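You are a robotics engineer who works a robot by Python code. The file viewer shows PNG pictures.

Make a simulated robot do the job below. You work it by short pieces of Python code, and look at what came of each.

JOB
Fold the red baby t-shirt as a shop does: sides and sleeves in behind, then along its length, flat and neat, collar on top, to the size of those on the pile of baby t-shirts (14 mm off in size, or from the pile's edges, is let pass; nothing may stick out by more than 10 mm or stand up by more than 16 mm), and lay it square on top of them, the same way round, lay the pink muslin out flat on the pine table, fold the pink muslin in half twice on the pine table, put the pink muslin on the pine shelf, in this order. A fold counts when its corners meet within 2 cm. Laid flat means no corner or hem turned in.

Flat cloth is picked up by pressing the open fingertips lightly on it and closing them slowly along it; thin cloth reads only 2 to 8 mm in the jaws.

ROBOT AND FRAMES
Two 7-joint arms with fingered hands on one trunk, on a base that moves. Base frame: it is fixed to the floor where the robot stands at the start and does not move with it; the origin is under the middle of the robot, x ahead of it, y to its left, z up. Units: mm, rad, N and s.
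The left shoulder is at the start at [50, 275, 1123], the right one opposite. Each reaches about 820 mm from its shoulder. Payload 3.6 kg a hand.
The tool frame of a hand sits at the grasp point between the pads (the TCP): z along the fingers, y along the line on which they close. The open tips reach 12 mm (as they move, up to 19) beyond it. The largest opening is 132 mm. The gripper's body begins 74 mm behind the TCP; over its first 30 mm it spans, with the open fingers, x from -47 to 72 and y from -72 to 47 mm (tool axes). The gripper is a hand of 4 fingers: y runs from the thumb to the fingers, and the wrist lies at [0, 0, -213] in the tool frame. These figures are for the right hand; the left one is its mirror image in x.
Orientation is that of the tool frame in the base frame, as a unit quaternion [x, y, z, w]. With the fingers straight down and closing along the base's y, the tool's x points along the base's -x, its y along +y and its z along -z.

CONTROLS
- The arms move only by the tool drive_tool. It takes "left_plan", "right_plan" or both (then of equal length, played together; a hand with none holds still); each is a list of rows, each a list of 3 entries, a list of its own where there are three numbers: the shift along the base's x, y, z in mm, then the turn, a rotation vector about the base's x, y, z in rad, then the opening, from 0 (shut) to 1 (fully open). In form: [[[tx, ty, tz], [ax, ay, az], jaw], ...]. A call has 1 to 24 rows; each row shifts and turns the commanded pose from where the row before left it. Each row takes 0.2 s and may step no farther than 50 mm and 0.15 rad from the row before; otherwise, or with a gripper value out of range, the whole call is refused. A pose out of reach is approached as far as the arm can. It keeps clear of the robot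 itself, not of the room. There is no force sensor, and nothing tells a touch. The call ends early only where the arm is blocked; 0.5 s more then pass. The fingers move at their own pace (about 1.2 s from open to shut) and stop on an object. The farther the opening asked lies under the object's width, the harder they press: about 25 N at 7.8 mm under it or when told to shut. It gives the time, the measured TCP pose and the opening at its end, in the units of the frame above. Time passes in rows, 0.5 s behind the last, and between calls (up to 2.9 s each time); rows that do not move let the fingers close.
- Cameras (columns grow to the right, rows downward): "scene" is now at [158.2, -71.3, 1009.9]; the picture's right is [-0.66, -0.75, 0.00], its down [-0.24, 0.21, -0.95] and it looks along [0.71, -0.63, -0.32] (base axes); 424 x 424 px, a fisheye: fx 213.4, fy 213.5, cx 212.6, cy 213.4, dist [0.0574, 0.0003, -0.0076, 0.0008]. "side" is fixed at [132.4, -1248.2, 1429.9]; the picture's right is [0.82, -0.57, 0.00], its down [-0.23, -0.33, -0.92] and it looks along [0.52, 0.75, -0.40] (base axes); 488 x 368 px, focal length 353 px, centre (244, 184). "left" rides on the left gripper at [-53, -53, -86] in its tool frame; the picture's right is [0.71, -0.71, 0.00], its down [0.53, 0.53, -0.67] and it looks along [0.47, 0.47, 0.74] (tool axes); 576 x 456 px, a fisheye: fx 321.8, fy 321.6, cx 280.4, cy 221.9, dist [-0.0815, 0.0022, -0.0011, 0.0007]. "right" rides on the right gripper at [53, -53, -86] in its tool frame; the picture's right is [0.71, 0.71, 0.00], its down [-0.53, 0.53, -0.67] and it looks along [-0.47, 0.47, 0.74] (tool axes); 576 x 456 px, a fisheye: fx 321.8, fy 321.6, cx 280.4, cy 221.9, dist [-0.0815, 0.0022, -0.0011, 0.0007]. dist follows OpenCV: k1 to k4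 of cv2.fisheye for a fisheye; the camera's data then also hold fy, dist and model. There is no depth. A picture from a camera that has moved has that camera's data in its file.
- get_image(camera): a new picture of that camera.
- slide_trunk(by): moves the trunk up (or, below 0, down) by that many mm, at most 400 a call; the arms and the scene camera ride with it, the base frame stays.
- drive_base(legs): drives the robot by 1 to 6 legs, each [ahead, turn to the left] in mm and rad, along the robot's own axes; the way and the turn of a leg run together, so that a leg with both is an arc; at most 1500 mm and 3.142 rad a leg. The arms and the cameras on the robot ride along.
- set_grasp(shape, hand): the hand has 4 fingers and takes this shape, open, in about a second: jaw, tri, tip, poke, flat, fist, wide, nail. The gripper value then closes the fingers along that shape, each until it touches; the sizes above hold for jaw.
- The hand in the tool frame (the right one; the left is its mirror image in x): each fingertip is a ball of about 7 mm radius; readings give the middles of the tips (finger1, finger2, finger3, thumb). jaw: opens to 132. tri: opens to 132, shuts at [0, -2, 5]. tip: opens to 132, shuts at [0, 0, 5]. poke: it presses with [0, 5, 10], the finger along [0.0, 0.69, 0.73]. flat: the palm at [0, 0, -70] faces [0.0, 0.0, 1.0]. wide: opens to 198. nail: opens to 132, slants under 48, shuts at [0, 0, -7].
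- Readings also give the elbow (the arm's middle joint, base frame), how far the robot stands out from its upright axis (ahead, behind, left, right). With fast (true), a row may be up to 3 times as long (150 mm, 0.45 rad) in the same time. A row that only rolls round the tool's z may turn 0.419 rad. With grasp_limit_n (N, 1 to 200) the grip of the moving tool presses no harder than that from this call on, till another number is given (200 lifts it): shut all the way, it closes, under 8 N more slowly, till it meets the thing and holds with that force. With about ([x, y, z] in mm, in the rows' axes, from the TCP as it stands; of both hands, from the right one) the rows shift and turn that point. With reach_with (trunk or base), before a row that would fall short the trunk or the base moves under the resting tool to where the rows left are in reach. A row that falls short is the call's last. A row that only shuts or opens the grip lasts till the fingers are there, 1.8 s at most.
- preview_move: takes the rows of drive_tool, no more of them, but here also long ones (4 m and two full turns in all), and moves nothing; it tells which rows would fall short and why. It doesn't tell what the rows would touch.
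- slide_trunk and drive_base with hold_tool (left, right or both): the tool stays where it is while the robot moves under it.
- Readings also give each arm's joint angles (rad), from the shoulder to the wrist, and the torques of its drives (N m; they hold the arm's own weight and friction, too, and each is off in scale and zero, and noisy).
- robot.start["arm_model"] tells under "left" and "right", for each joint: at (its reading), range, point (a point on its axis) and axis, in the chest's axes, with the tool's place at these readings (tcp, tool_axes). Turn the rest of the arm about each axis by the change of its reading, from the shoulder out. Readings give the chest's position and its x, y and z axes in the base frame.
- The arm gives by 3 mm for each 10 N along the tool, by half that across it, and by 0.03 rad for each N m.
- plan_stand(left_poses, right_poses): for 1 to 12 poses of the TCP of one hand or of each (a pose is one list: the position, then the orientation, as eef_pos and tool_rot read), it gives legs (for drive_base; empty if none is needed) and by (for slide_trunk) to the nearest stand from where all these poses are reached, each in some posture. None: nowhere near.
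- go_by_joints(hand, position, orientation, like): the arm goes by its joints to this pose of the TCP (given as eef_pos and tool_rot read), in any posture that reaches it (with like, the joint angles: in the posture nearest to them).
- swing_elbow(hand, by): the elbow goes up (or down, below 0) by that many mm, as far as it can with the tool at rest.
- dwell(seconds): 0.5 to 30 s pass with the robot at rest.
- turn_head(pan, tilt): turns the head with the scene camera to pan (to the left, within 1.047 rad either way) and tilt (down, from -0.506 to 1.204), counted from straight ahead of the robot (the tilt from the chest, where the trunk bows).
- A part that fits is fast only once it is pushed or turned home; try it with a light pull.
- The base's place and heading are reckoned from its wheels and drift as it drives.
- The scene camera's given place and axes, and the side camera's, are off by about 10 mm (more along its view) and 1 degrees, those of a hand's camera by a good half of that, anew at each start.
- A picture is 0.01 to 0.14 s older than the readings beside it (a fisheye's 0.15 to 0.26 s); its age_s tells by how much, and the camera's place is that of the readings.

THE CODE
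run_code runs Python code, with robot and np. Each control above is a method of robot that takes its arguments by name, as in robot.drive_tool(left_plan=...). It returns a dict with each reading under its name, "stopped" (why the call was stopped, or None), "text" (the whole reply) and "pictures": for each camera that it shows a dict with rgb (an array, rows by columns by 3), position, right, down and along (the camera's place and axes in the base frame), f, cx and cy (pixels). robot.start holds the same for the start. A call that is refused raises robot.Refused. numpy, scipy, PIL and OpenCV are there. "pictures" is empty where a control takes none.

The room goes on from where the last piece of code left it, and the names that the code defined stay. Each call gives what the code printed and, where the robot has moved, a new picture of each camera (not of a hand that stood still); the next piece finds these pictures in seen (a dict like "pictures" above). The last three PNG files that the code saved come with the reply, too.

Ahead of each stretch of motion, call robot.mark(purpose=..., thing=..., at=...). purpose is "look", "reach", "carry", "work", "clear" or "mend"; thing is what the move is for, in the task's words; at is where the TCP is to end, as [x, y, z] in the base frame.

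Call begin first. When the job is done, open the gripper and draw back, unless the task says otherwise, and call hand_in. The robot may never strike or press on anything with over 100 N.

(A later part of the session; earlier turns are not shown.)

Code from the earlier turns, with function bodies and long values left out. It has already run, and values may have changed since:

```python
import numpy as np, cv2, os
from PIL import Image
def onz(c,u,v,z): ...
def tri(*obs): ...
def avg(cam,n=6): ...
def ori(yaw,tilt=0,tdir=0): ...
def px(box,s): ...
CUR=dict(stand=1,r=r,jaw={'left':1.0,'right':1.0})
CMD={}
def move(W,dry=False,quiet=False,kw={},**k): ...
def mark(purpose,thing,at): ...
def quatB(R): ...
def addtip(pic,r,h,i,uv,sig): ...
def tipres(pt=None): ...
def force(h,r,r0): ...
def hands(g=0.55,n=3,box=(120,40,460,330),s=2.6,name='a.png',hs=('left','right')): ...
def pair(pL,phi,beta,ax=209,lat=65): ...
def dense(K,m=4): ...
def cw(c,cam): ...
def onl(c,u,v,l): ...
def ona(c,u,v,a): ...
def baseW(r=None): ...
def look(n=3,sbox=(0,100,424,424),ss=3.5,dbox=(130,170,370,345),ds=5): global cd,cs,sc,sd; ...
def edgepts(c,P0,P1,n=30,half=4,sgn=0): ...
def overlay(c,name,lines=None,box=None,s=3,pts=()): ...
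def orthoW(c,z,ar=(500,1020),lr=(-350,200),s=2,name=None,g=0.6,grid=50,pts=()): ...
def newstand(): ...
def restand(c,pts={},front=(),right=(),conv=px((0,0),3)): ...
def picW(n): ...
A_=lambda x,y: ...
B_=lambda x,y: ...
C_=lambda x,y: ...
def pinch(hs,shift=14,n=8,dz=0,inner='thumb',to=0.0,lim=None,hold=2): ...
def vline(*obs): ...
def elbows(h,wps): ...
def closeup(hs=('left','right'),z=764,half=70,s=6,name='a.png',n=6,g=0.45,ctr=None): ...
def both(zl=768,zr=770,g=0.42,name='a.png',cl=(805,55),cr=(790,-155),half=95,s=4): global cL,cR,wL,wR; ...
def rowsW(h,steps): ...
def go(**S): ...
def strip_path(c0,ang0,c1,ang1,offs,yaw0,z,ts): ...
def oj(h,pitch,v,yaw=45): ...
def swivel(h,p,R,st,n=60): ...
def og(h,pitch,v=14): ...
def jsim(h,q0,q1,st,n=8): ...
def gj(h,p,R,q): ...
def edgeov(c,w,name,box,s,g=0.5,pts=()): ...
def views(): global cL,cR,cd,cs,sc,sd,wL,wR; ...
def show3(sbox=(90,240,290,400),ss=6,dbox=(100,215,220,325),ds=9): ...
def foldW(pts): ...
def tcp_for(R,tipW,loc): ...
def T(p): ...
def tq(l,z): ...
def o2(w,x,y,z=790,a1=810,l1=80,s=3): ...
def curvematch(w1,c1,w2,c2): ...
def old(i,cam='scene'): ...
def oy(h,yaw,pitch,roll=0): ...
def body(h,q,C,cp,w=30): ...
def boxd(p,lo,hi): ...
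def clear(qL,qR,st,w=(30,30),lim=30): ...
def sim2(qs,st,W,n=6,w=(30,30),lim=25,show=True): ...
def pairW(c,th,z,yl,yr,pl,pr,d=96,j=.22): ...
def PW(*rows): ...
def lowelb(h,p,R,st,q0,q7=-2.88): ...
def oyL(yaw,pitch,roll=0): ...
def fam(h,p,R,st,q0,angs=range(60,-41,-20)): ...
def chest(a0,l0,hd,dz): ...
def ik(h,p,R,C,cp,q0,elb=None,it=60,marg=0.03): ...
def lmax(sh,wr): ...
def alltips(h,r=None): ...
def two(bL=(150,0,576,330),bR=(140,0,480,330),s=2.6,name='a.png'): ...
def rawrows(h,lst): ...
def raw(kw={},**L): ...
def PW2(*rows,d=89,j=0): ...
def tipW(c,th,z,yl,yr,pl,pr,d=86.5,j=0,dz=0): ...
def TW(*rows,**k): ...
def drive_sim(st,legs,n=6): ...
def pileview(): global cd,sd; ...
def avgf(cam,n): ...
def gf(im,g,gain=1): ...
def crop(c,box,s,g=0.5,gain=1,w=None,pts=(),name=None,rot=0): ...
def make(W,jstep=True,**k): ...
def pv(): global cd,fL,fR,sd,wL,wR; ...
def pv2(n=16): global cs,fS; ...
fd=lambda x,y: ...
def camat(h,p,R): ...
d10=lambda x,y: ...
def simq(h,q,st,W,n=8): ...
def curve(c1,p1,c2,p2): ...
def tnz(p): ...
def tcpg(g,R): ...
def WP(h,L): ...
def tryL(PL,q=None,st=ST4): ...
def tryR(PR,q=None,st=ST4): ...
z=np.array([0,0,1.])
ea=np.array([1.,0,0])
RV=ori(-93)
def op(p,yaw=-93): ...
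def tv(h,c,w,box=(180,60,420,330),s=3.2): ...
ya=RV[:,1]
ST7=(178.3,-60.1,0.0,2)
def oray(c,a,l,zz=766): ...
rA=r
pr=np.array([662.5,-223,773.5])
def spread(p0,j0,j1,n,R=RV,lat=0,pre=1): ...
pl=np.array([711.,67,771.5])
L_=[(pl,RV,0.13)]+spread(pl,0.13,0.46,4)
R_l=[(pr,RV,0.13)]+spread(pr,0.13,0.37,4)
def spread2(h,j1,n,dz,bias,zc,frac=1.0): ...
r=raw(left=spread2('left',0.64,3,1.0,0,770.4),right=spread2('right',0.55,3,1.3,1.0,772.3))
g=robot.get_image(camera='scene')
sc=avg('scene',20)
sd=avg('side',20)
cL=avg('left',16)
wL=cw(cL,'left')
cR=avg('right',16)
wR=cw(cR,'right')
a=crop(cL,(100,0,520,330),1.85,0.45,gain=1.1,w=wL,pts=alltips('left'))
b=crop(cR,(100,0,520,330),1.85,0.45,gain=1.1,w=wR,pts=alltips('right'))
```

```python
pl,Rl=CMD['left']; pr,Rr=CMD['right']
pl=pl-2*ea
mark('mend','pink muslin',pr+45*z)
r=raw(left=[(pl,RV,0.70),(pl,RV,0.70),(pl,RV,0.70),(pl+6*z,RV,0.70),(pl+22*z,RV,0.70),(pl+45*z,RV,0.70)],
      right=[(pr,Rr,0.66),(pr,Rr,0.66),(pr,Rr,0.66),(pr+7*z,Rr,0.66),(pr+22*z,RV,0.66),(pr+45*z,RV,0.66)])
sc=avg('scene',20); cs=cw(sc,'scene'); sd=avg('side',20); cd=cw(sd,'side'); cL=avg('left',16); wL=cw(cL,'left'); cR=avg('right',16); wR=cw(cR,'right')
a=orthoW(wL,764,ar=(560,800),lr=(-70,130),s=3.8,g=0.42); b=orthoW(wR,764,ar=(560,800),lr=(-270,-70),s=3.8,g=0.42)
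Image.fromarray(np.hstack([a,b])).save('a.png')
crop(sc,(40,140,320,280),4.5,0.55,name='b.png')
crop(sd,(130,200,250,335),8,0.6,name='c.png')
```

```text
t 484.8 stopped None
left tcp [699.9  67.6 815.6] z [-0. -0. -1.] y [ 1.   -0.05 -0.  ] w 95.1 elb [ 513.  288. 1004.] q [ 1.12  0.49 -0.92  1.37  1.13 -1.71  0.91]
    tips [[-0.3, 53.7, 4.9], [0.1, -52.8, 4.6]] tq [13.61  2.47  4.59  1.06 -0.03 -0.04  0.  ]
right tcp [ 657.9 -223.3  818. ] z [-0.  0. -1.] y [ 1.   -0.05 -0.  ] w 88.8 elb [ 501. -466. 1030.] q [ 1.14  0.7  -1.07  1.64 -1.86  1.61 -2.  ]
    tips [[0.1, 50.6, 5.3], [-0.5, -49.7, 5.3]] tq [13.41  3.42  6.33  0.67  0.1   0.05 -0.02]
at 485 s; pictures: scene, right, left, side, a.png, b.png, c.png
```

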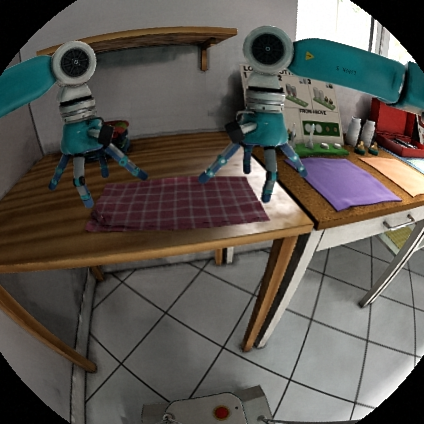

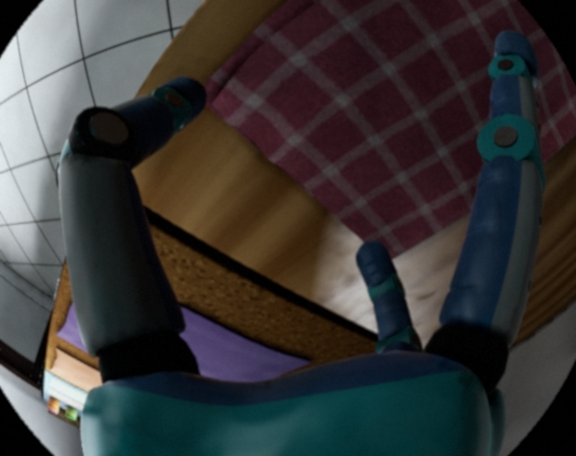

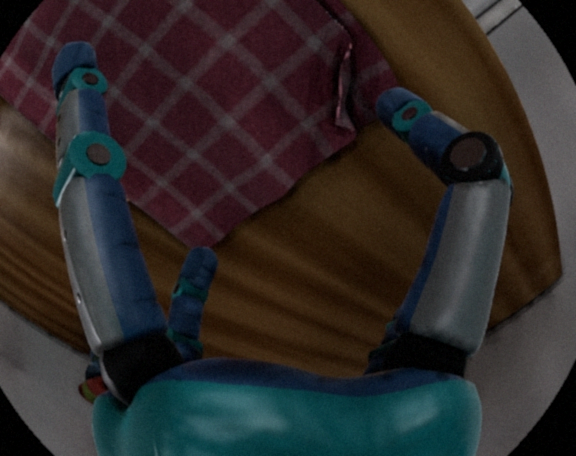

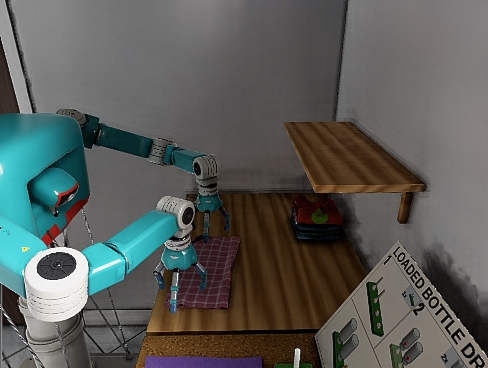

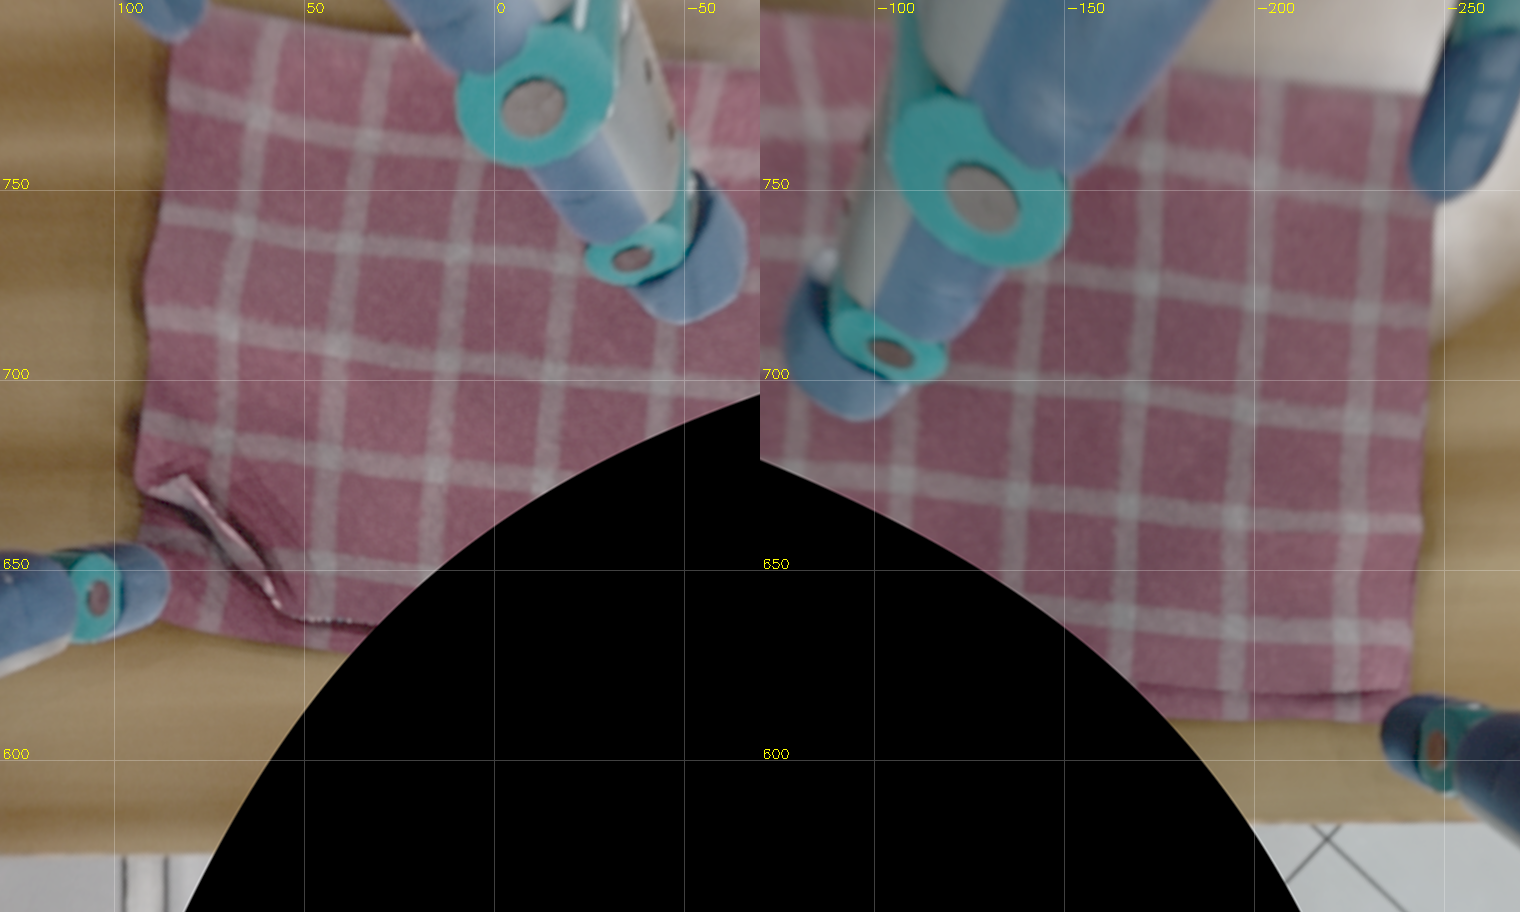

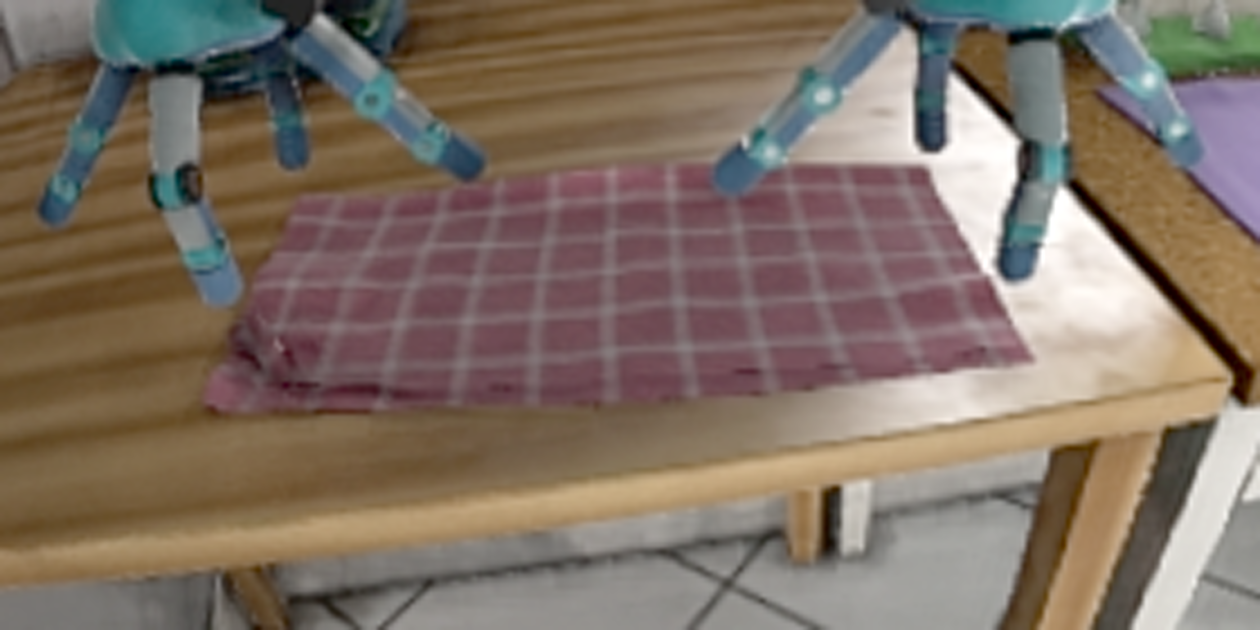

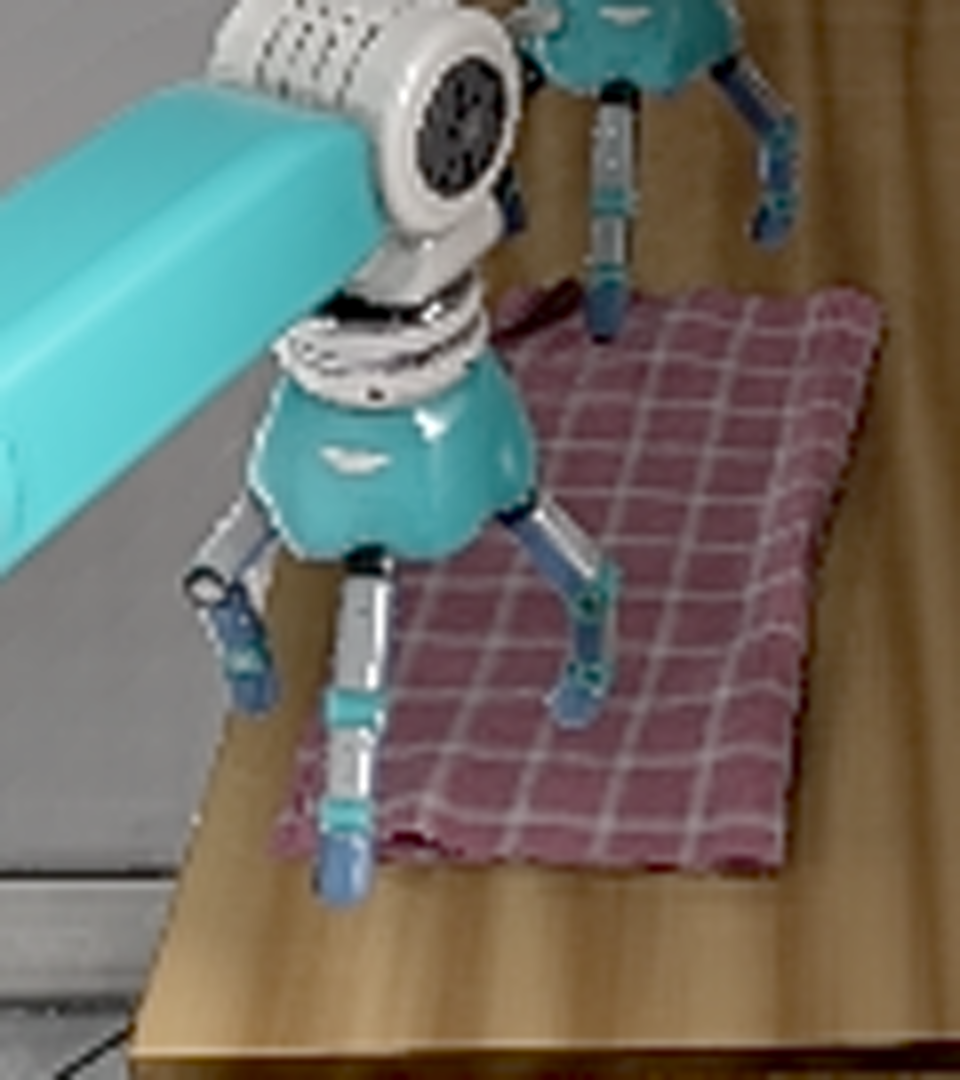

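```python
print(tri(oray(wL,675,82,764),(cd,*px((130,200,250,335),8)(580,283))))
a=crop(cL,(290,0,430,160),5.5,0.45,gain=1.1); b=crop(sc,(78,195,128,245),17.6,0.55)
Image.fromarray(np.hstack([a,b])).save('a.png')
print(alltips('left'))
```

```text
(array([672.8 ,  75.81, 778.94]), [0.9, 0.9])
[array([695.67, -24.15, 822.05]), array([753.48,  64.56, 810.51]), array([704.58, 163.95, 824.44]), array([647.14,  70.45, 811.19])]
at 485 s; pictures: a.png
```

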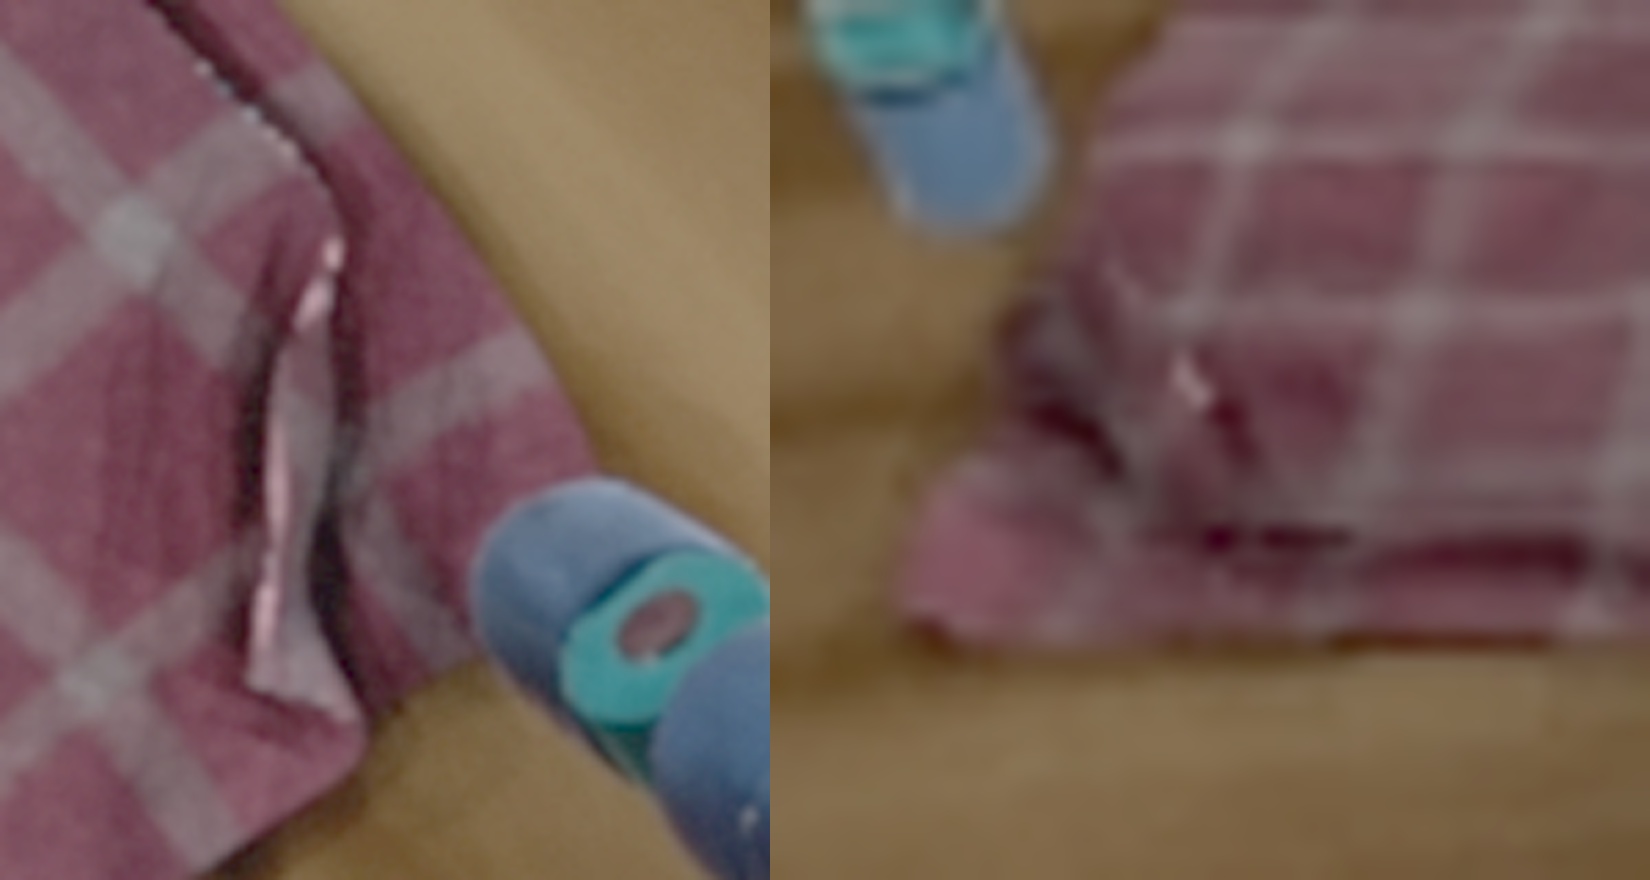

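```python
Rb=ori(-93,4,177); tf=Rb@np.array([0,53.5,5.])
def viaf(p): return np.array(p,float)-tf
WL=[(viaf((705,56,795)),Rb,None),(viaf((690,60,772)),Rb,None),(viaf((664,75,770)),Rb,None),(viaf((645,86,769.3)),Rb,None)]
qs={h:np.array(CUR['r'][h+'_joint angles']) for h in ('left','right')}
EL,QS,E,_=simq('left',qs['left'],ST7,WL); print(EL[:,1].max(),E,QS[-1].round(2))
mark('mend','pink muslin',WL[-1][0])
if EL[:,1].max()<362 and E<1:
    move({'left':WL[:2]},step=22,kw=dict(grasp_limit_n=1),quiet=True); rA=CUR['r']
    r=move({'left':WL[2:]},step=9); print(force('left',r,rA).round(1),np.round(alltips('left'),1).tolist())
cL=avg('left',12); wL=cw(cL,'left'); sc=avg('scene',16); cs=cw(sc,'scene')
a=crop(cL,(100,130,320,350),4,0.45,gain=1.1); b=crop(sc,(68,185,138,255),880/70,0.55)
Image.fromarray(np.hstack([a,b[:880]])).save('a.png')
```

```text
339.9560548397056 1.3478477388825436e-05 [ 0.92  0.61 -0.93  1.77  1.15 -1.77  1.12]
t 488.3 stopped None
left tcp [592.6  88.8 777.2] z [-0.07  0.   -1.  ] y [ 1.   -0.05 -0.07] w 95.1 elb [470. 341. 959.] q [ 0.9   0.61 -0.93  1.79  1.12 -1.76  1.12]
    tips [[-0.3, 53.7, 4.9], [0.1, -52.8, 4.6]] tq [10.72  3.48  4.57  1.61  0.08 -0.13  0.04]
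[ 0.7 -1.   1.3] [[588.7, -3.0, 783.6], [645.7, 85.6, 768.4], [598.1, 185.1, 786.1], [539.7, 91.7, 776.4]]
at 488 s; pictures: scene, left, side, a.png
```

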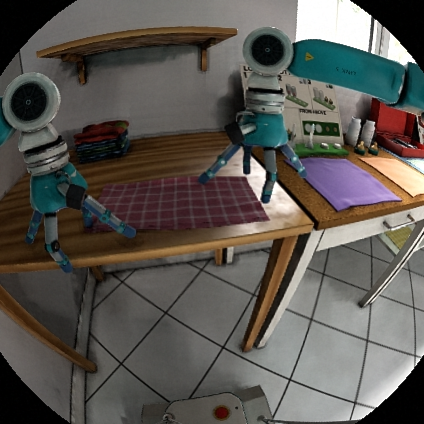

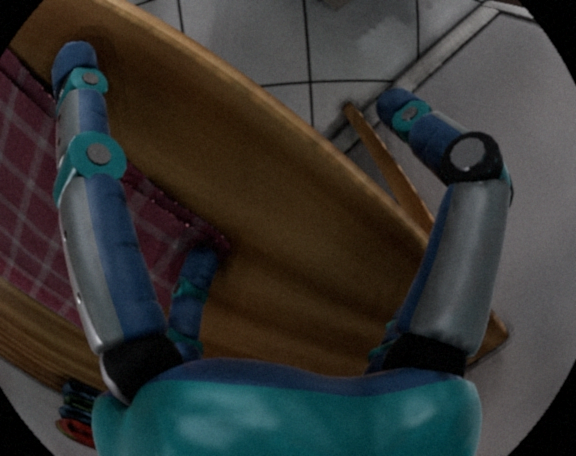

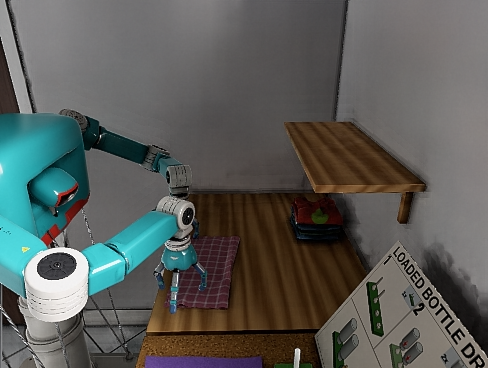

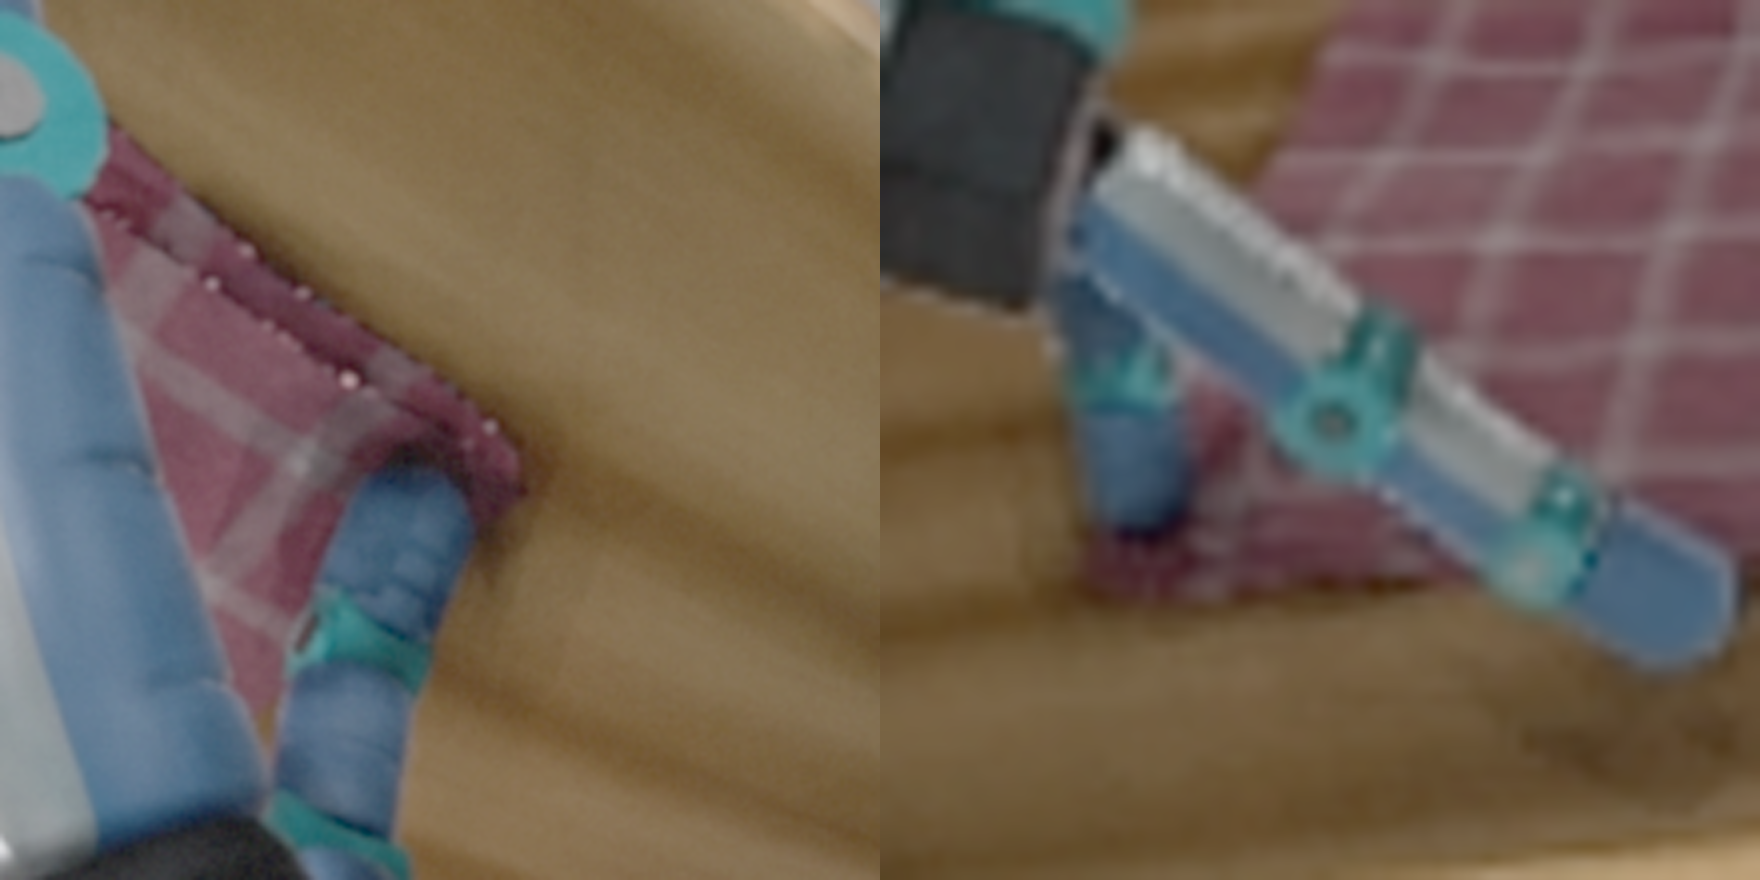

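```python
qs={h:np.array(CUR['r'][h+'_joint angles']) for h in ('left','right')}
lc=-85
WL=[((592,85,815),Rb,None),((545,15,830),oy('left',-45,45,90),None)]
WR=[((670,-180,835),RV,None),((703,-76,800),ori(-94),None)]
q1=sim2(qs,ST7,{'left':WL,'right':WR},n=8,w=(40,132),lim=25)
print('turn')
q2=sim2(q1,ST7,{'right':[((703,-76,774),ori(-94),None),((765,-80,774),ori(-115),None),((770,-85,774),ori(-165),None),((715,lc,774),ori(-180),None),((700,lc-20,830),ori(-180),None)]},n=8,w=(40,132),lim=25)
for ro in (-180,-150,0,180):
    print(ro,fam('right',(548,lc-70,762),oy('right',45,20,ro),ST7,q2['right'],angs=(60,40,20)))
print(fam('left',(548,lc+70,762),oy('left',-45,20,90),ST7,q1['left'],angs=(60,40,20)))
```

```text
l [592.  85. 815.] err 0 elb [478. 337. 972.] wr [ 607.   84. 1029.] [ 0.96  0.61 -0.88  1.81  1.2  -1.84  1.16]
r [ 670. -180.  835.] err 0 elb [ 515. -424. 1035.] wr [ 670. -180. 1050.] [ 1.22  0.58 -1.07  1.51 -1.84  1.65 -1.99]
      {'Lfing-table': 11}
l [545.  15. 830.] err 0 elb [373. 389. 891.] wr [438. 122. 982.] [ 0.52  0.69 -0.88  2.4   0.45 -1.3   1.39]
r [703. -76. 800.] err 0 elb [ 524. -304. 1031.] wr [ 703.  -76. 1015.] [ 1.33  0.21 -1.13  1.   -1.9   1.55 -2.07]
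      {'Lup-wallL': 9, 'Lfore-wallL': 23}
turn
r [703. -76. 774.] err 0 elb [ 520. -299. 1019.] wr [703. -76. 989.] [ 1.3   0.18 -1.15  0.95 -1.92  1.5  -2.09]
      {'Lup-wallL': 9, 'Rfing-table': 2, 'Lfore-wallL': 23}
r [755. -87. 773.] err 40 elb [ 510. -229. 1045.] wr [754. -85. 988.] [ 1.43 -0.01 -1.17  0.36 -1.82  1.4  -2.07]
      {'Rfing-table': 0, 'Lup-wallL': 9, 'Lfore-wallL': 23}
r [757. -92. 773.] err 16 elb [ 512. -233. 1050.] wr [757. -91. 988.] [ 1.46  0.01 -1.34  0.36 -1.63  1.37 -1.21]
      {'Rfing-table': -1, 'Lup-wallL': 9, 'Lfore-wallL': 23}
r [715. -85. 774.] err 0 elb [ 528. -298. 1049.] wr [715. -85. 989.] [ 1.41  0.22 -1.37  0.9  -1.68  1.37 -0.62]
      {'Rfing-table': 1, 'Lup-wallL': 9, 'Lfore-wallL': 23}
r [ 700. -105.  830.] err 0 elb [ 536. -341. 1080.] wr [ 700. -105. 1045.] [ 1.46  0.38 -1.33  1.16 -1.65  1.46 -0.5 ]
      {'Lup-wallL': 9, 'Rfing-table': 16, 'Lfore-wallL': 23}
-180 [(60, array([ 201., -503.,  832.]), array([-0.06,  0.6 , -0.68,  2.15, -2.83,  0.46, -2.26])), (40, array([ 182., -482.,  821.]), array([-0.12,  0.51, -0.6 ,  2.15, -2.68,  0.5 , -2.49])), (20, array([ 139., -407.,  801.]), array([-0.25,  0.25, -0.39,  2.14, -2.42,  0.68, -2.97]))]
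-150 [(60, array([ 201., -503.,  832.]), array([-0.06,  0.6 , -0.68,  2.15, -2.83,  0.46, -1.74])), (40, array([ 182., -482.,  821.]), array([-0.12,  0.51, -0.6 ,  2.15, -2.68,  0.5 , -1.96])), (20, array([ 137., -402.,  800.]), array([-0.26,  0.23, -0.38,  2.14, -2.41,  0.69, -2.47]))]
0 [(60, array([ 201., -503.,  832.]), array([-0.06,  0.6 , -0.68,  2.15, -2.83,  0.46,  0.88])), (40, array([ 182., -482.,  821.]), array([-0.12,  0.51, -0.6 ,  2.15, -2.68,  0.5 ,  0.66])), (20, array([ 137., -402.,  800.]), array([-0.26,  0.23, -0.38,  2.14, -2.41,  0.69,  0.15]))]
180 [(60, array([ 201., -503.,  832.]), array([-0.06,  0.6 , -0.68,  2.15, -2.83,  0.46, -2.26])), (40, array([ 182., -482.,  821.]), array([-0.12,  0.51, -0.6 ,  2.15, -2.68,  0.5 , -2.49])), (20, array([ 139., -407.,  801.]), array([-0.25,  0.25, -0.39,  2.14, -2.42,  0.68, -2.97]))]
[(60, array([256., 376., 832.]), array([ 0.13,  0.59, -0.92,  2.12, -0.12, -0.53,  1.37])), (40, array([195., 324., 805.]), array([-0.07,  0.39, -0.69,  2.11,  0.26, -0.55,  0.77])), (20, array([146., 251., 794.]), array([-0.23,  0.14, -0.49,  2.1 ,  0.53, -0.68,  0.25]))]
at 488 s; pictures: none, as the robot has not moved
```

```python
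for ro,yw,pt,pos in [(180,-20,20,(510,-25,790)),(180,-20,20,(490,-30,770)),(0,-20,20,(510,-25,790))]:
    print(ro,yw,pt,pos)
    mid=135 if ro==180 else 60
    WL=[((592,85,815),Rb,None),((555,20,820),oy('left',-25,55,mid),None),(pos,oy('left',yw,pt,ro),None)]
    EL,QS,E,_=simq('left',qs['left'],ST7,WL); print(EL[:,1].max().round(),E.round(1),EL[-1].round(),QS[-1].round(2),'q4max',QS[:,3].max().round(2),'|q6|',np.abs(QS[:,5]).min().round(2))
    print(fam('left',pos,WL[-1][1],ST7,QS[-1],angs=(40,20)))
```

```text
180 -20 20 (510, -25, 790)
357.0 0.0 [457. 294. 916.] [ 0.91  0.44 -1.85  2.23 -0.54 -1.74  0.96] q4max 2.36 |q6| 1.58
[(40, array([135., 256., 797.]), array([-0.24,  0.19, -0.93,  2.21, -0.74, -0.83, -0.14])), (20, array([ 74., 189., 816.]), array([-0.47, -0.02, -0.79,  2.2 , -0.57, -0.63, -0.53]))]
180 -20 20 (490, -30, 770)
357.0 0.0 [447. 282. 900.] [ 0.87  0.39 -1.91  2.18 -0.6  -1.76  0.98] q4max 2.36 |q6| 1.58
[(40, array([109., 253., 803.]), array([-0.32,  0.18, -0.96,  2.17, -0.85, -0.75, -0.08])), (20, array([ 52., 187., 827.]), array([-0.55, -0.01, -0.81,  2.16, -0.66, -0.52, -0.48]))]
0 -20 20 (510, -25, 790)
355.0 0.0 [128. 250. 798.] [-0.26  0.17 -0.92  2.21 -0.73 -0.81  2.97] q4max 2.38 |q6| 0.81
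[(40, array([128., 251., 798.]), array([-0.26,  0.17, -0.92,  2.21, -0.73, -0.81,  2.97])), (20, array([ 78., 194., 814.]), array([-0.45, -0.  , -0.8 ,  2.21, -0.59, -0.64,  2.64]))]
at 488 s; pictures: none, as the robot has not moved
```

```python
lc=-100
WL=[((592,85,815),Rb,None),((560,20,830),oy('left',-22,60,60),None)]
WR=[((670,-180,835),RV,None),((703,-76,800),ori(-94),None),((703,-76,774),ori(-94),None),((732,-95,774),ori(-125),None),((732,-100,774),ori(-160),None),((720,lc,774),ori(-180),None),((700,lc-20,830),ori(-180),None)]
_,QL,_,_=simq('left',qs['left'],ST7,WL); _,QR,E,_=simq('right',qs['right'],ST7,WR); print(E)
for roL,roR in ((0,-90),):
    W2L=[((540,lc+60,790),oy('left',-22,45,roL),None),((562,lc+60,765),oy('left',-22,45,roL),None),((600,lc+60,915),oy('left',-22,60,roL),None),((690,lc+60,860),oy('left',-22,75,roL),None)]
    W2R=[((560,lc-65,830),oy('right',22,60,roR),None),((562,lc-65,765),oy('right',22,45,roR),None),((600,lc-65,915),oy('right',22,60,roR),None),((690,lc-65,860),oy('right',22,75,roR),None)]
    q3=sim2({'left':QL[-1],'right':QR[-1]},ST7,{'left':W2L,'right':W2R},n=8,w=(25,25),lim=25)
```

```text
2.5577915903334528e-05
l [540. -40. 790.] err 0 elb [291. 245. 800.] wr [399.  17. 942.] [ 0.24  0.16 -0.92  2.21 -0.2  -1.56  2.97]
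r [ 560. -165.  830.] err 0 elb [ 442. -484.  939.] wr [ 460. -205. 1016.] [ 0.81  0.67 -1.    2.33 -2.54  1.68  0.32]
      {}
l [562. -40. 765.] err 0 elb [293. 249. 801.] wr [421.  17. 917.] [ 0.25  0.17 -0.89  2.11 -0.17 -1.45  2.97]
r [ 610. -235.  806.] err 167 elb [ 524. -337. 1217.] wr [ 453. -243.  953.] [ 1.95  0.46 -2.49  2.29 -2.83  1.19  1.77]
      {'Lfing-table': 4, 'Rfing-table': 9}
l [613. -41. 901.] err 37 elb [435. 204. 880.] wr [ 510.   10. 1082.] [ 0.75  0.09 -0.6   2.05  0.33 -1.98  2.97]
r [ 600. -165.  915.] err 0 elb [ 436. -318. 1360.] wr [ 500. -205. 1101.] [ 2.46  0.54 -2.47  2.25 -2.38  0.38  1.48]
      {'Lfing-table': 23}
l [690. -40. 860.] err 0 elb [474. 175. 929.] wr [ 639.  -19. 1068.] [ 0.96  0.04 -0.49  1.48  0.47 -1.92  2.84]
r [ 690. -165.  860.] err 0 elb [ 503. -343. 1270.] wr [ 638. -186. 1068.] [ 2.1   0.54 -2.31  1.67 -1.14  0.53  0.03]
      {}
at 488 s; pictures: none, as the robot has not moved
```

```python
lc=-105
WL=[((592,85,815),Rb,None),((565,20,825),oy('left',-45,55,90),None)]
WR=[((670,-180,835),RV,None),((703,-76,800),ori(-94),None),((703,-76,774),ori(-94),None),((732,-95,774),ori(-125),None),((732,lc,774),ori(-160),None),((720,lc,774),ori(-180),None),((700,lc-20,830),ori(-180),None)]
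EL,QL,_,_=simq('left',qs['left'],ST7,WL); _,QR,E,_=simq('right',qs['right'],ST7,WR); print(E,EL[:,1].max(),QL[-1].round(2))
for roR in (-90,-180):
    print('---',roR)
    W2L=[((545,lc+75,790),oy('left',-45,40,90),None),((562,lc+60,765),oy('left',-45,38,90),None),((600,lc+60,915),oy('left',-60,42,30),None),((690,lc+60,860),oy('left',-75,45,-30),None),((760,lc+60,790),oy('left',-80,45,-60),None)]
    W2R=[((570,lc-80,830),oy('right',52,55,roR),None),((562,lc-65,765),oy('right',50,38,roR),None),((600,lc-65,915),oy('right',62,42,roR+60),None),((690,lc-65,860),oy('right',75,45,roR+120),None),((760,lc-65,790),oy('right',80,45,roR+150),None)]
    q3=sim2({'left':QL[-1],'right':QR[-1]},ST7,{'left':W2L,'right':W2R},n=8,w=(25,25),lim=25)
```

```text
2.3040733158567673e-05 374.19288764995866 [ 0.66  0.67 -0.87  2.28  0.66 -1.43  1.37]
--- -90
l [545. -30. 790.] err 0 elb [356. 358. 859.] wr [429.  86. 928.] [ 0.46  0.57 -1.    2.26  0.21 -1.16  1.4 ]
r [ 570. -185.  830.] err 0 elb [ 394. -548.  948.] wr [ 494. -282. 1006.] [ 0.65  0.88 -0.81  2.3  -2.27  1.25 -0.38]
      {'Lfing-table': 22}
l [562. -45. 765.] err 0 elb [353. 346. 851.] wr [442.  75. 897.] [ 0.44  0.53 -1.03  2.14  0.16 -1.03  1.39]
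r [ 562. -170.  765.] err 0 elb [ 309. -551.  889.] wr [ 453. -300.  897.] [ 0.31  0.82 -0.85  2.22 -2.67  0.8  -0.44]
      {'Lfing-table': 0, 'Rfing-table': -1}
l [600. -45. 915.] err 0 elb [417. 290. 873.] wr [ 520.   93. 1059.] [ 0.64  0.34 -0.52  2.17  0.77 -1.5   1.93]
r [ 600. -170.  915.] err 0 elb [ 390. -526.  920.] wr [ 525. -311. 1059.] [ 0.58  0.75 -0.45  2.24 -2.03  1.28  0.29]
      {'Rfing-table': 19, 'Lfing-table': 19}
l [690. -45. 860.] err 0 elb [432. 234. 877.] wr [ 651.  102. 1012.] [ 0.71  0.16 -0.29  1.61  0.91 -1.51  2.29]
r [ 690. -170.  860.] err 0 elb [ 426. -468.  909.] wr [ 651. -317. 1012.] [ 0.69  0.55 -0.41  1.68 -1.87  1.35  0.72]
      {}
l [760. -45. 790.] err 0 elb [462. 200. 910.] wr [734. 105. 942.] [ 0.86  0.07 -0.17  1.02  0.94 -1.36  2.37]
r [ 760. -170.  790.] err 0 elb [ 461. -414.  921.] wr [ 734. -320.  942.] [ 0.82  0.39 -0.4   1.11 -1.83  1.3   0.79]
      {'Lfing-table': 6, 'Rfing-table': 6, 'Rcam-table': 24}
--- -180
l [545. -30. 790.] err 0 elb [356. 358. 859.] wr [429.  86. 928.] [ 0.46  0.57 -1.    2.26  0.21 -1.16  1.4 ]
r [ 570. -185.  830.] err 0 elb [ 426. -563. 1028.] wr [ 494. -282. 1006.] [ 0.94  1.04 -1.16  2.31 -2.27  1.01 -1.73]
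      {'Lfing-table': 22}
l [562. -45. 765.] err 0 elb [353. 346. 851.] wr [442.  75. 897.] [ 0.44  0.53 -1.03  2.14  0.16 -1.03  1.39]
r [ 562. -170.  765.] err 0 elb [ 355. -569.  939.] wr [ 453. -300.  897.] [ 0.54  0.96 -1.12  2.23 -2.83  0.7  -1.67]
      {'Lfing-table': 0, 'Rfing-table': -1}
l [600. -45. 915.] err 0 elb [417. 290. 873.] wr [ 520.   93. 1059.] [ 0.64  0.34 -0.52  2.17  0.77 -1.5   1.93]
r [ 600. -170.  915.] err 0 elb [ 408. -572. 1011.] wr [ 525. -311. 1059.] [ 0.81  1.04 -0.79  2.25 -1.97  0.94 -1.1 ]
      {'Rfing-table': 19, 'Lfing-table': 19}
l [690. -45. 860.] err 0 elb [432. 234. 877.] wr [ 651.  102. 1012.] [ 0.71  0.16 -0.29  1.61  0.91 -1.51  2.29]
r [ 690. -170.  860.] err 0 elb [ 445. -518.  980.] wr [ 650. -317. 1012.] [ 0.86  0.81 -0.78  1.69 -1.63  1.02 -0.78]
      {}
l [760. -45. 790.] err 0 elb [462. 200. 910.] wr [734. 105. 942.] [ 0.86  0.07 -0.17  1.02  0.94 -1.36  2.37]
r [ 760. -170.  790.] err 0 elb [ 476. -450.  963.] wr [ 733. -320.  942.] [ 0.94  0.57 -0.79  1.12 -1.48  1.06 -0.76]
      {'Rfing-table': 6, 'Lfing-table': 6}
at 488 s; pictures: none, as the robot has not moved
```

```python
p0=CMD['left'][0]
mark('clear','pink muslin',(595,92,822))
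r=raw(left=[(p0+5*z,Rb,0.7),(p0+20*z+ea,Rb,0.7),(np.array([595,92,822.]),Rb,0.7)])
mark('reach','pink muslin',(703,-76,800))
r=robot.set_grasp(shape='jaw',hand='right'); CUR['r']=r; CUR['jaw']['right']=1.0
sc=avg('scene',20); cs=cw(sc,'scene'); sd=avg('side',20); cd=cw(sd,'side'); cL=avg('left',16); wL=cw(cL,'left'); cR=avg('right',16); wR=cw(cR,'right')
a=orthoW(wL,763,ar=(590,810),lr=(-70,130),s=3.8,g=0.42); b=orthoW(wR,763,ar=(590,810),lr=(-270,-70),s=3.8,g=0.42)
Image.fromarray(np.hstack([a,b])).save('a.png')
orthoW(cs,763,ar=(570,830),lr=(-280,130),s=3,g=0.5,name='b.png')
```

```text
t 489.3 stopped None
left tcp [595.4  91.8 821.8] z [-0.07  0.   -1.  ] y [ 1.   -0.05 -0.07] w 95.1 elb [ 487.  351. 1000.] q [ 1.02  0.68 -0.97  1.84  1.27 -1.76  1.19]
    tips [[-0.3, 53.7, 4.9], [0.1, -52.8, 4.6]] tq [11.84  3.11  4.91  0.67  0.13 -0.13  0.01]
at 490 s; pictures: scene, right, left, side, a.png, b.png
```

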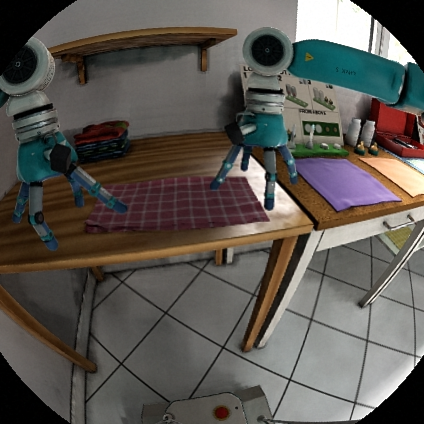

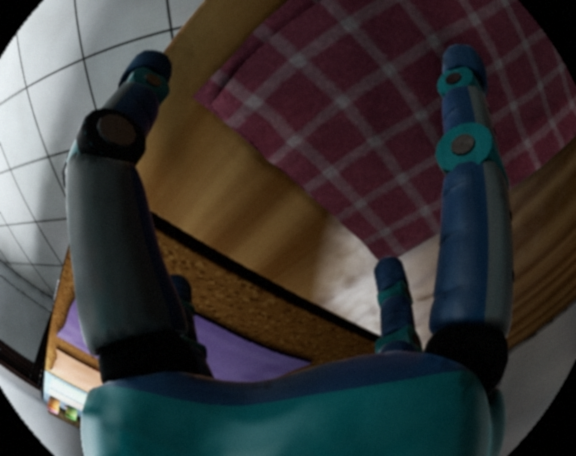

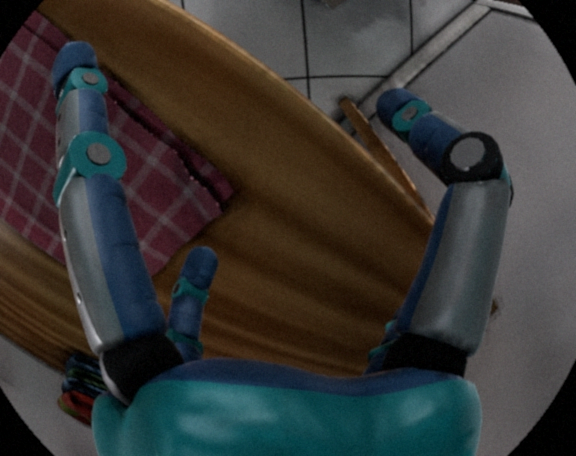

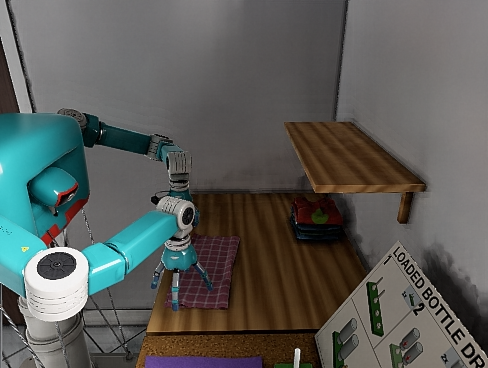

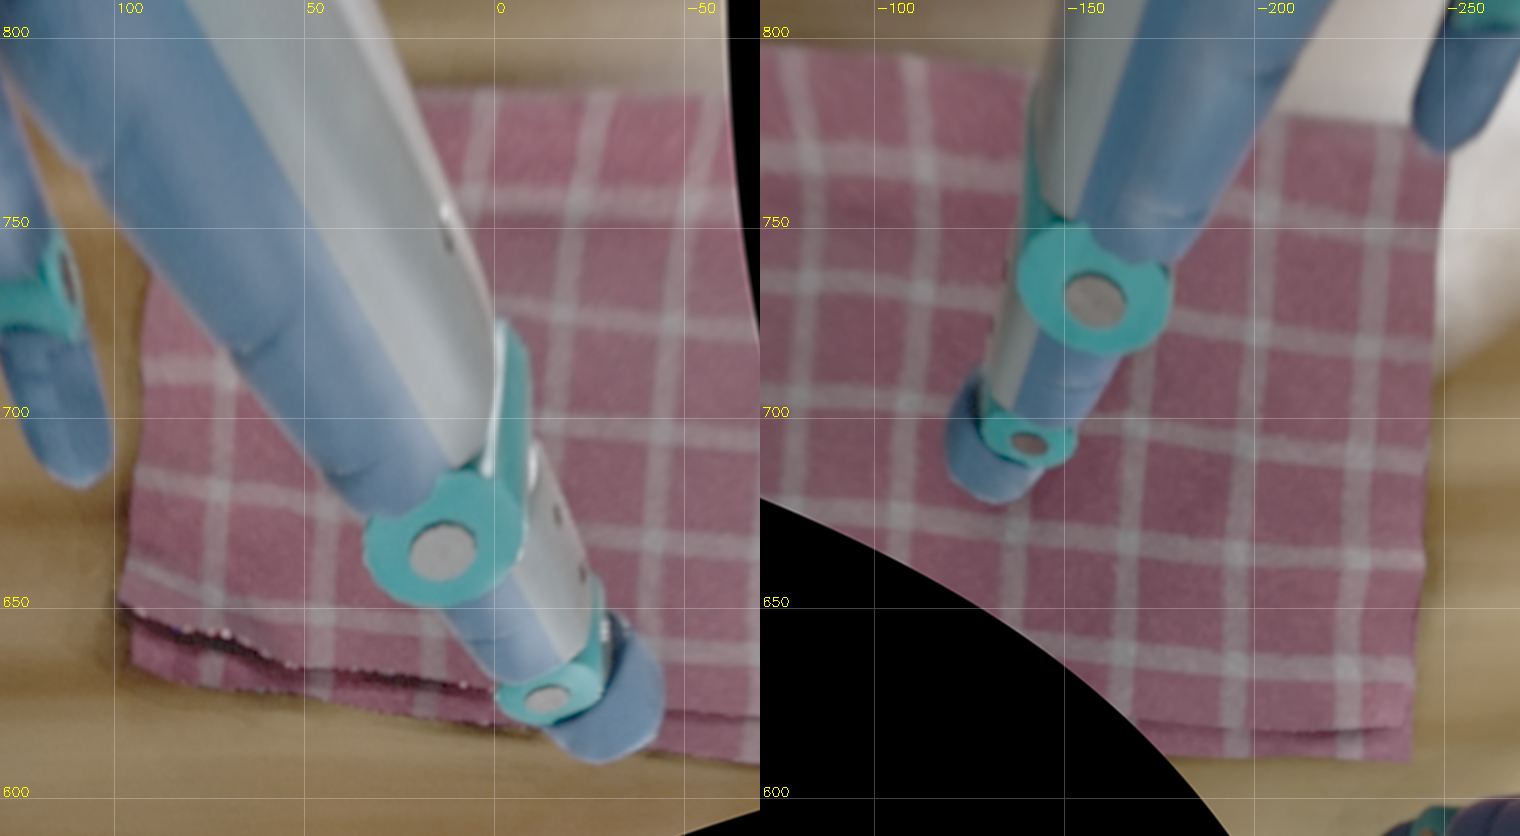

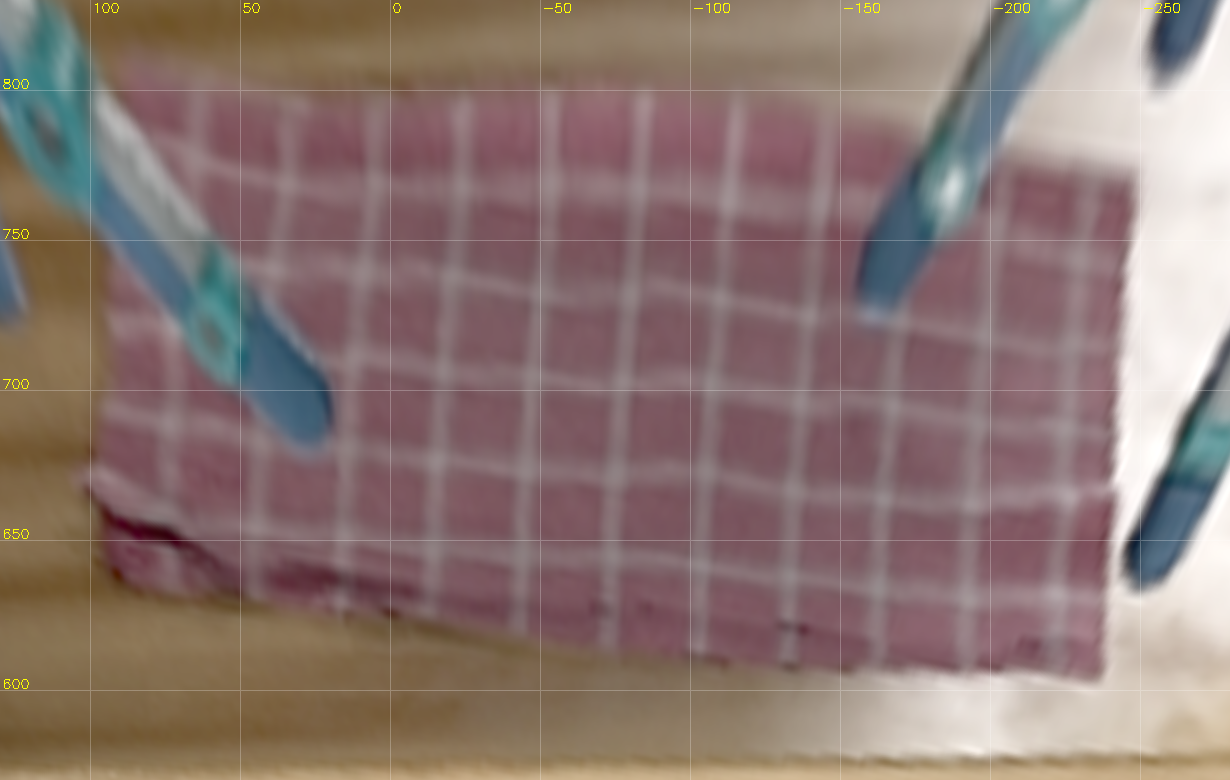

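```python
cL=avg('left',24); wL=cw(cL,'left'); sc=avg('scene',30); cs=cw(sc,'scene'); sd=avg('side',30); cd=cw(sd,'side')
a=crop(cL,(180,160,260,240),7,0.45,gain=1.1); b=crop(sc,(76,205,116,245),14,0.55); c_=crop(sd,(178,222,218,262),14,0.6)
Image.fromarray(np.hstack([a,b,c_])).save('a.png')
```

```text
at 490 s; pictures: a.png
```

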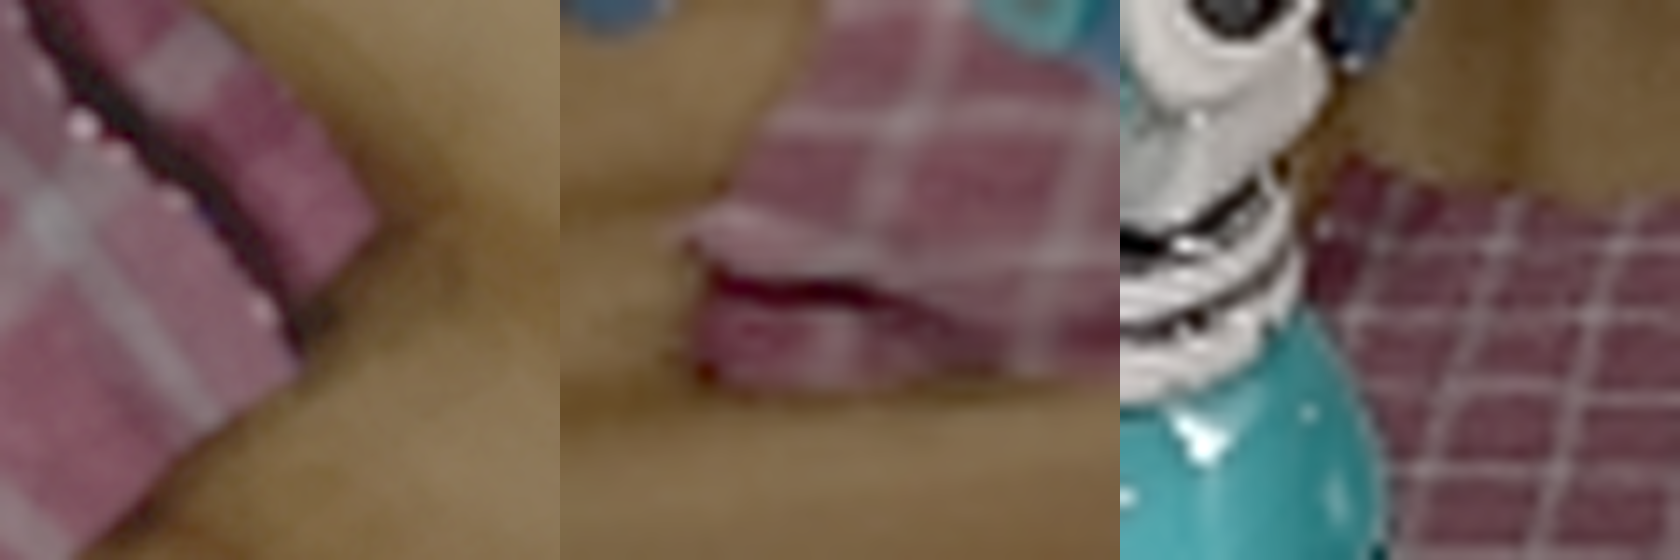

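```python
fl_=px((180,160,260,240),7); fs_=px((76,205,116,245),14); fd_=px((178,222,218,262),14)
pt=tri((wL,*fl_(300,372)),(cs,*fs_(680-560,237))); pb_=tri((wL,*fl_(380,215)),(cs,*fs_(705-560,375)))
print(pt,pb_,np.linalg.norm(pt[0]-pb_[0]))
print(tri((wL,*fl_(300,372)),(cd,*fd_(1350-1120,155))), tri((cs,*fs_(680-560,237)),(cd,*fd_(1350-1120,155))))
print(onz(wL,*fl_(380,215),762))
```

```text
(array([639.66,  89.71, 783.38]), [2.3, 2.3]) (array([635.1 ,  92.19, 764.81]), [2.4, 2.4]) 19.281081250277953
(array([643.84,  94.6 , 776.75]), [0.6, 0.6]) (array([644.94,  89.98, 780.15]), [0.1, 0.1])
[635.75  95.4  762.  ]
at 490 s; pictures: none, as the robot has not moved
```

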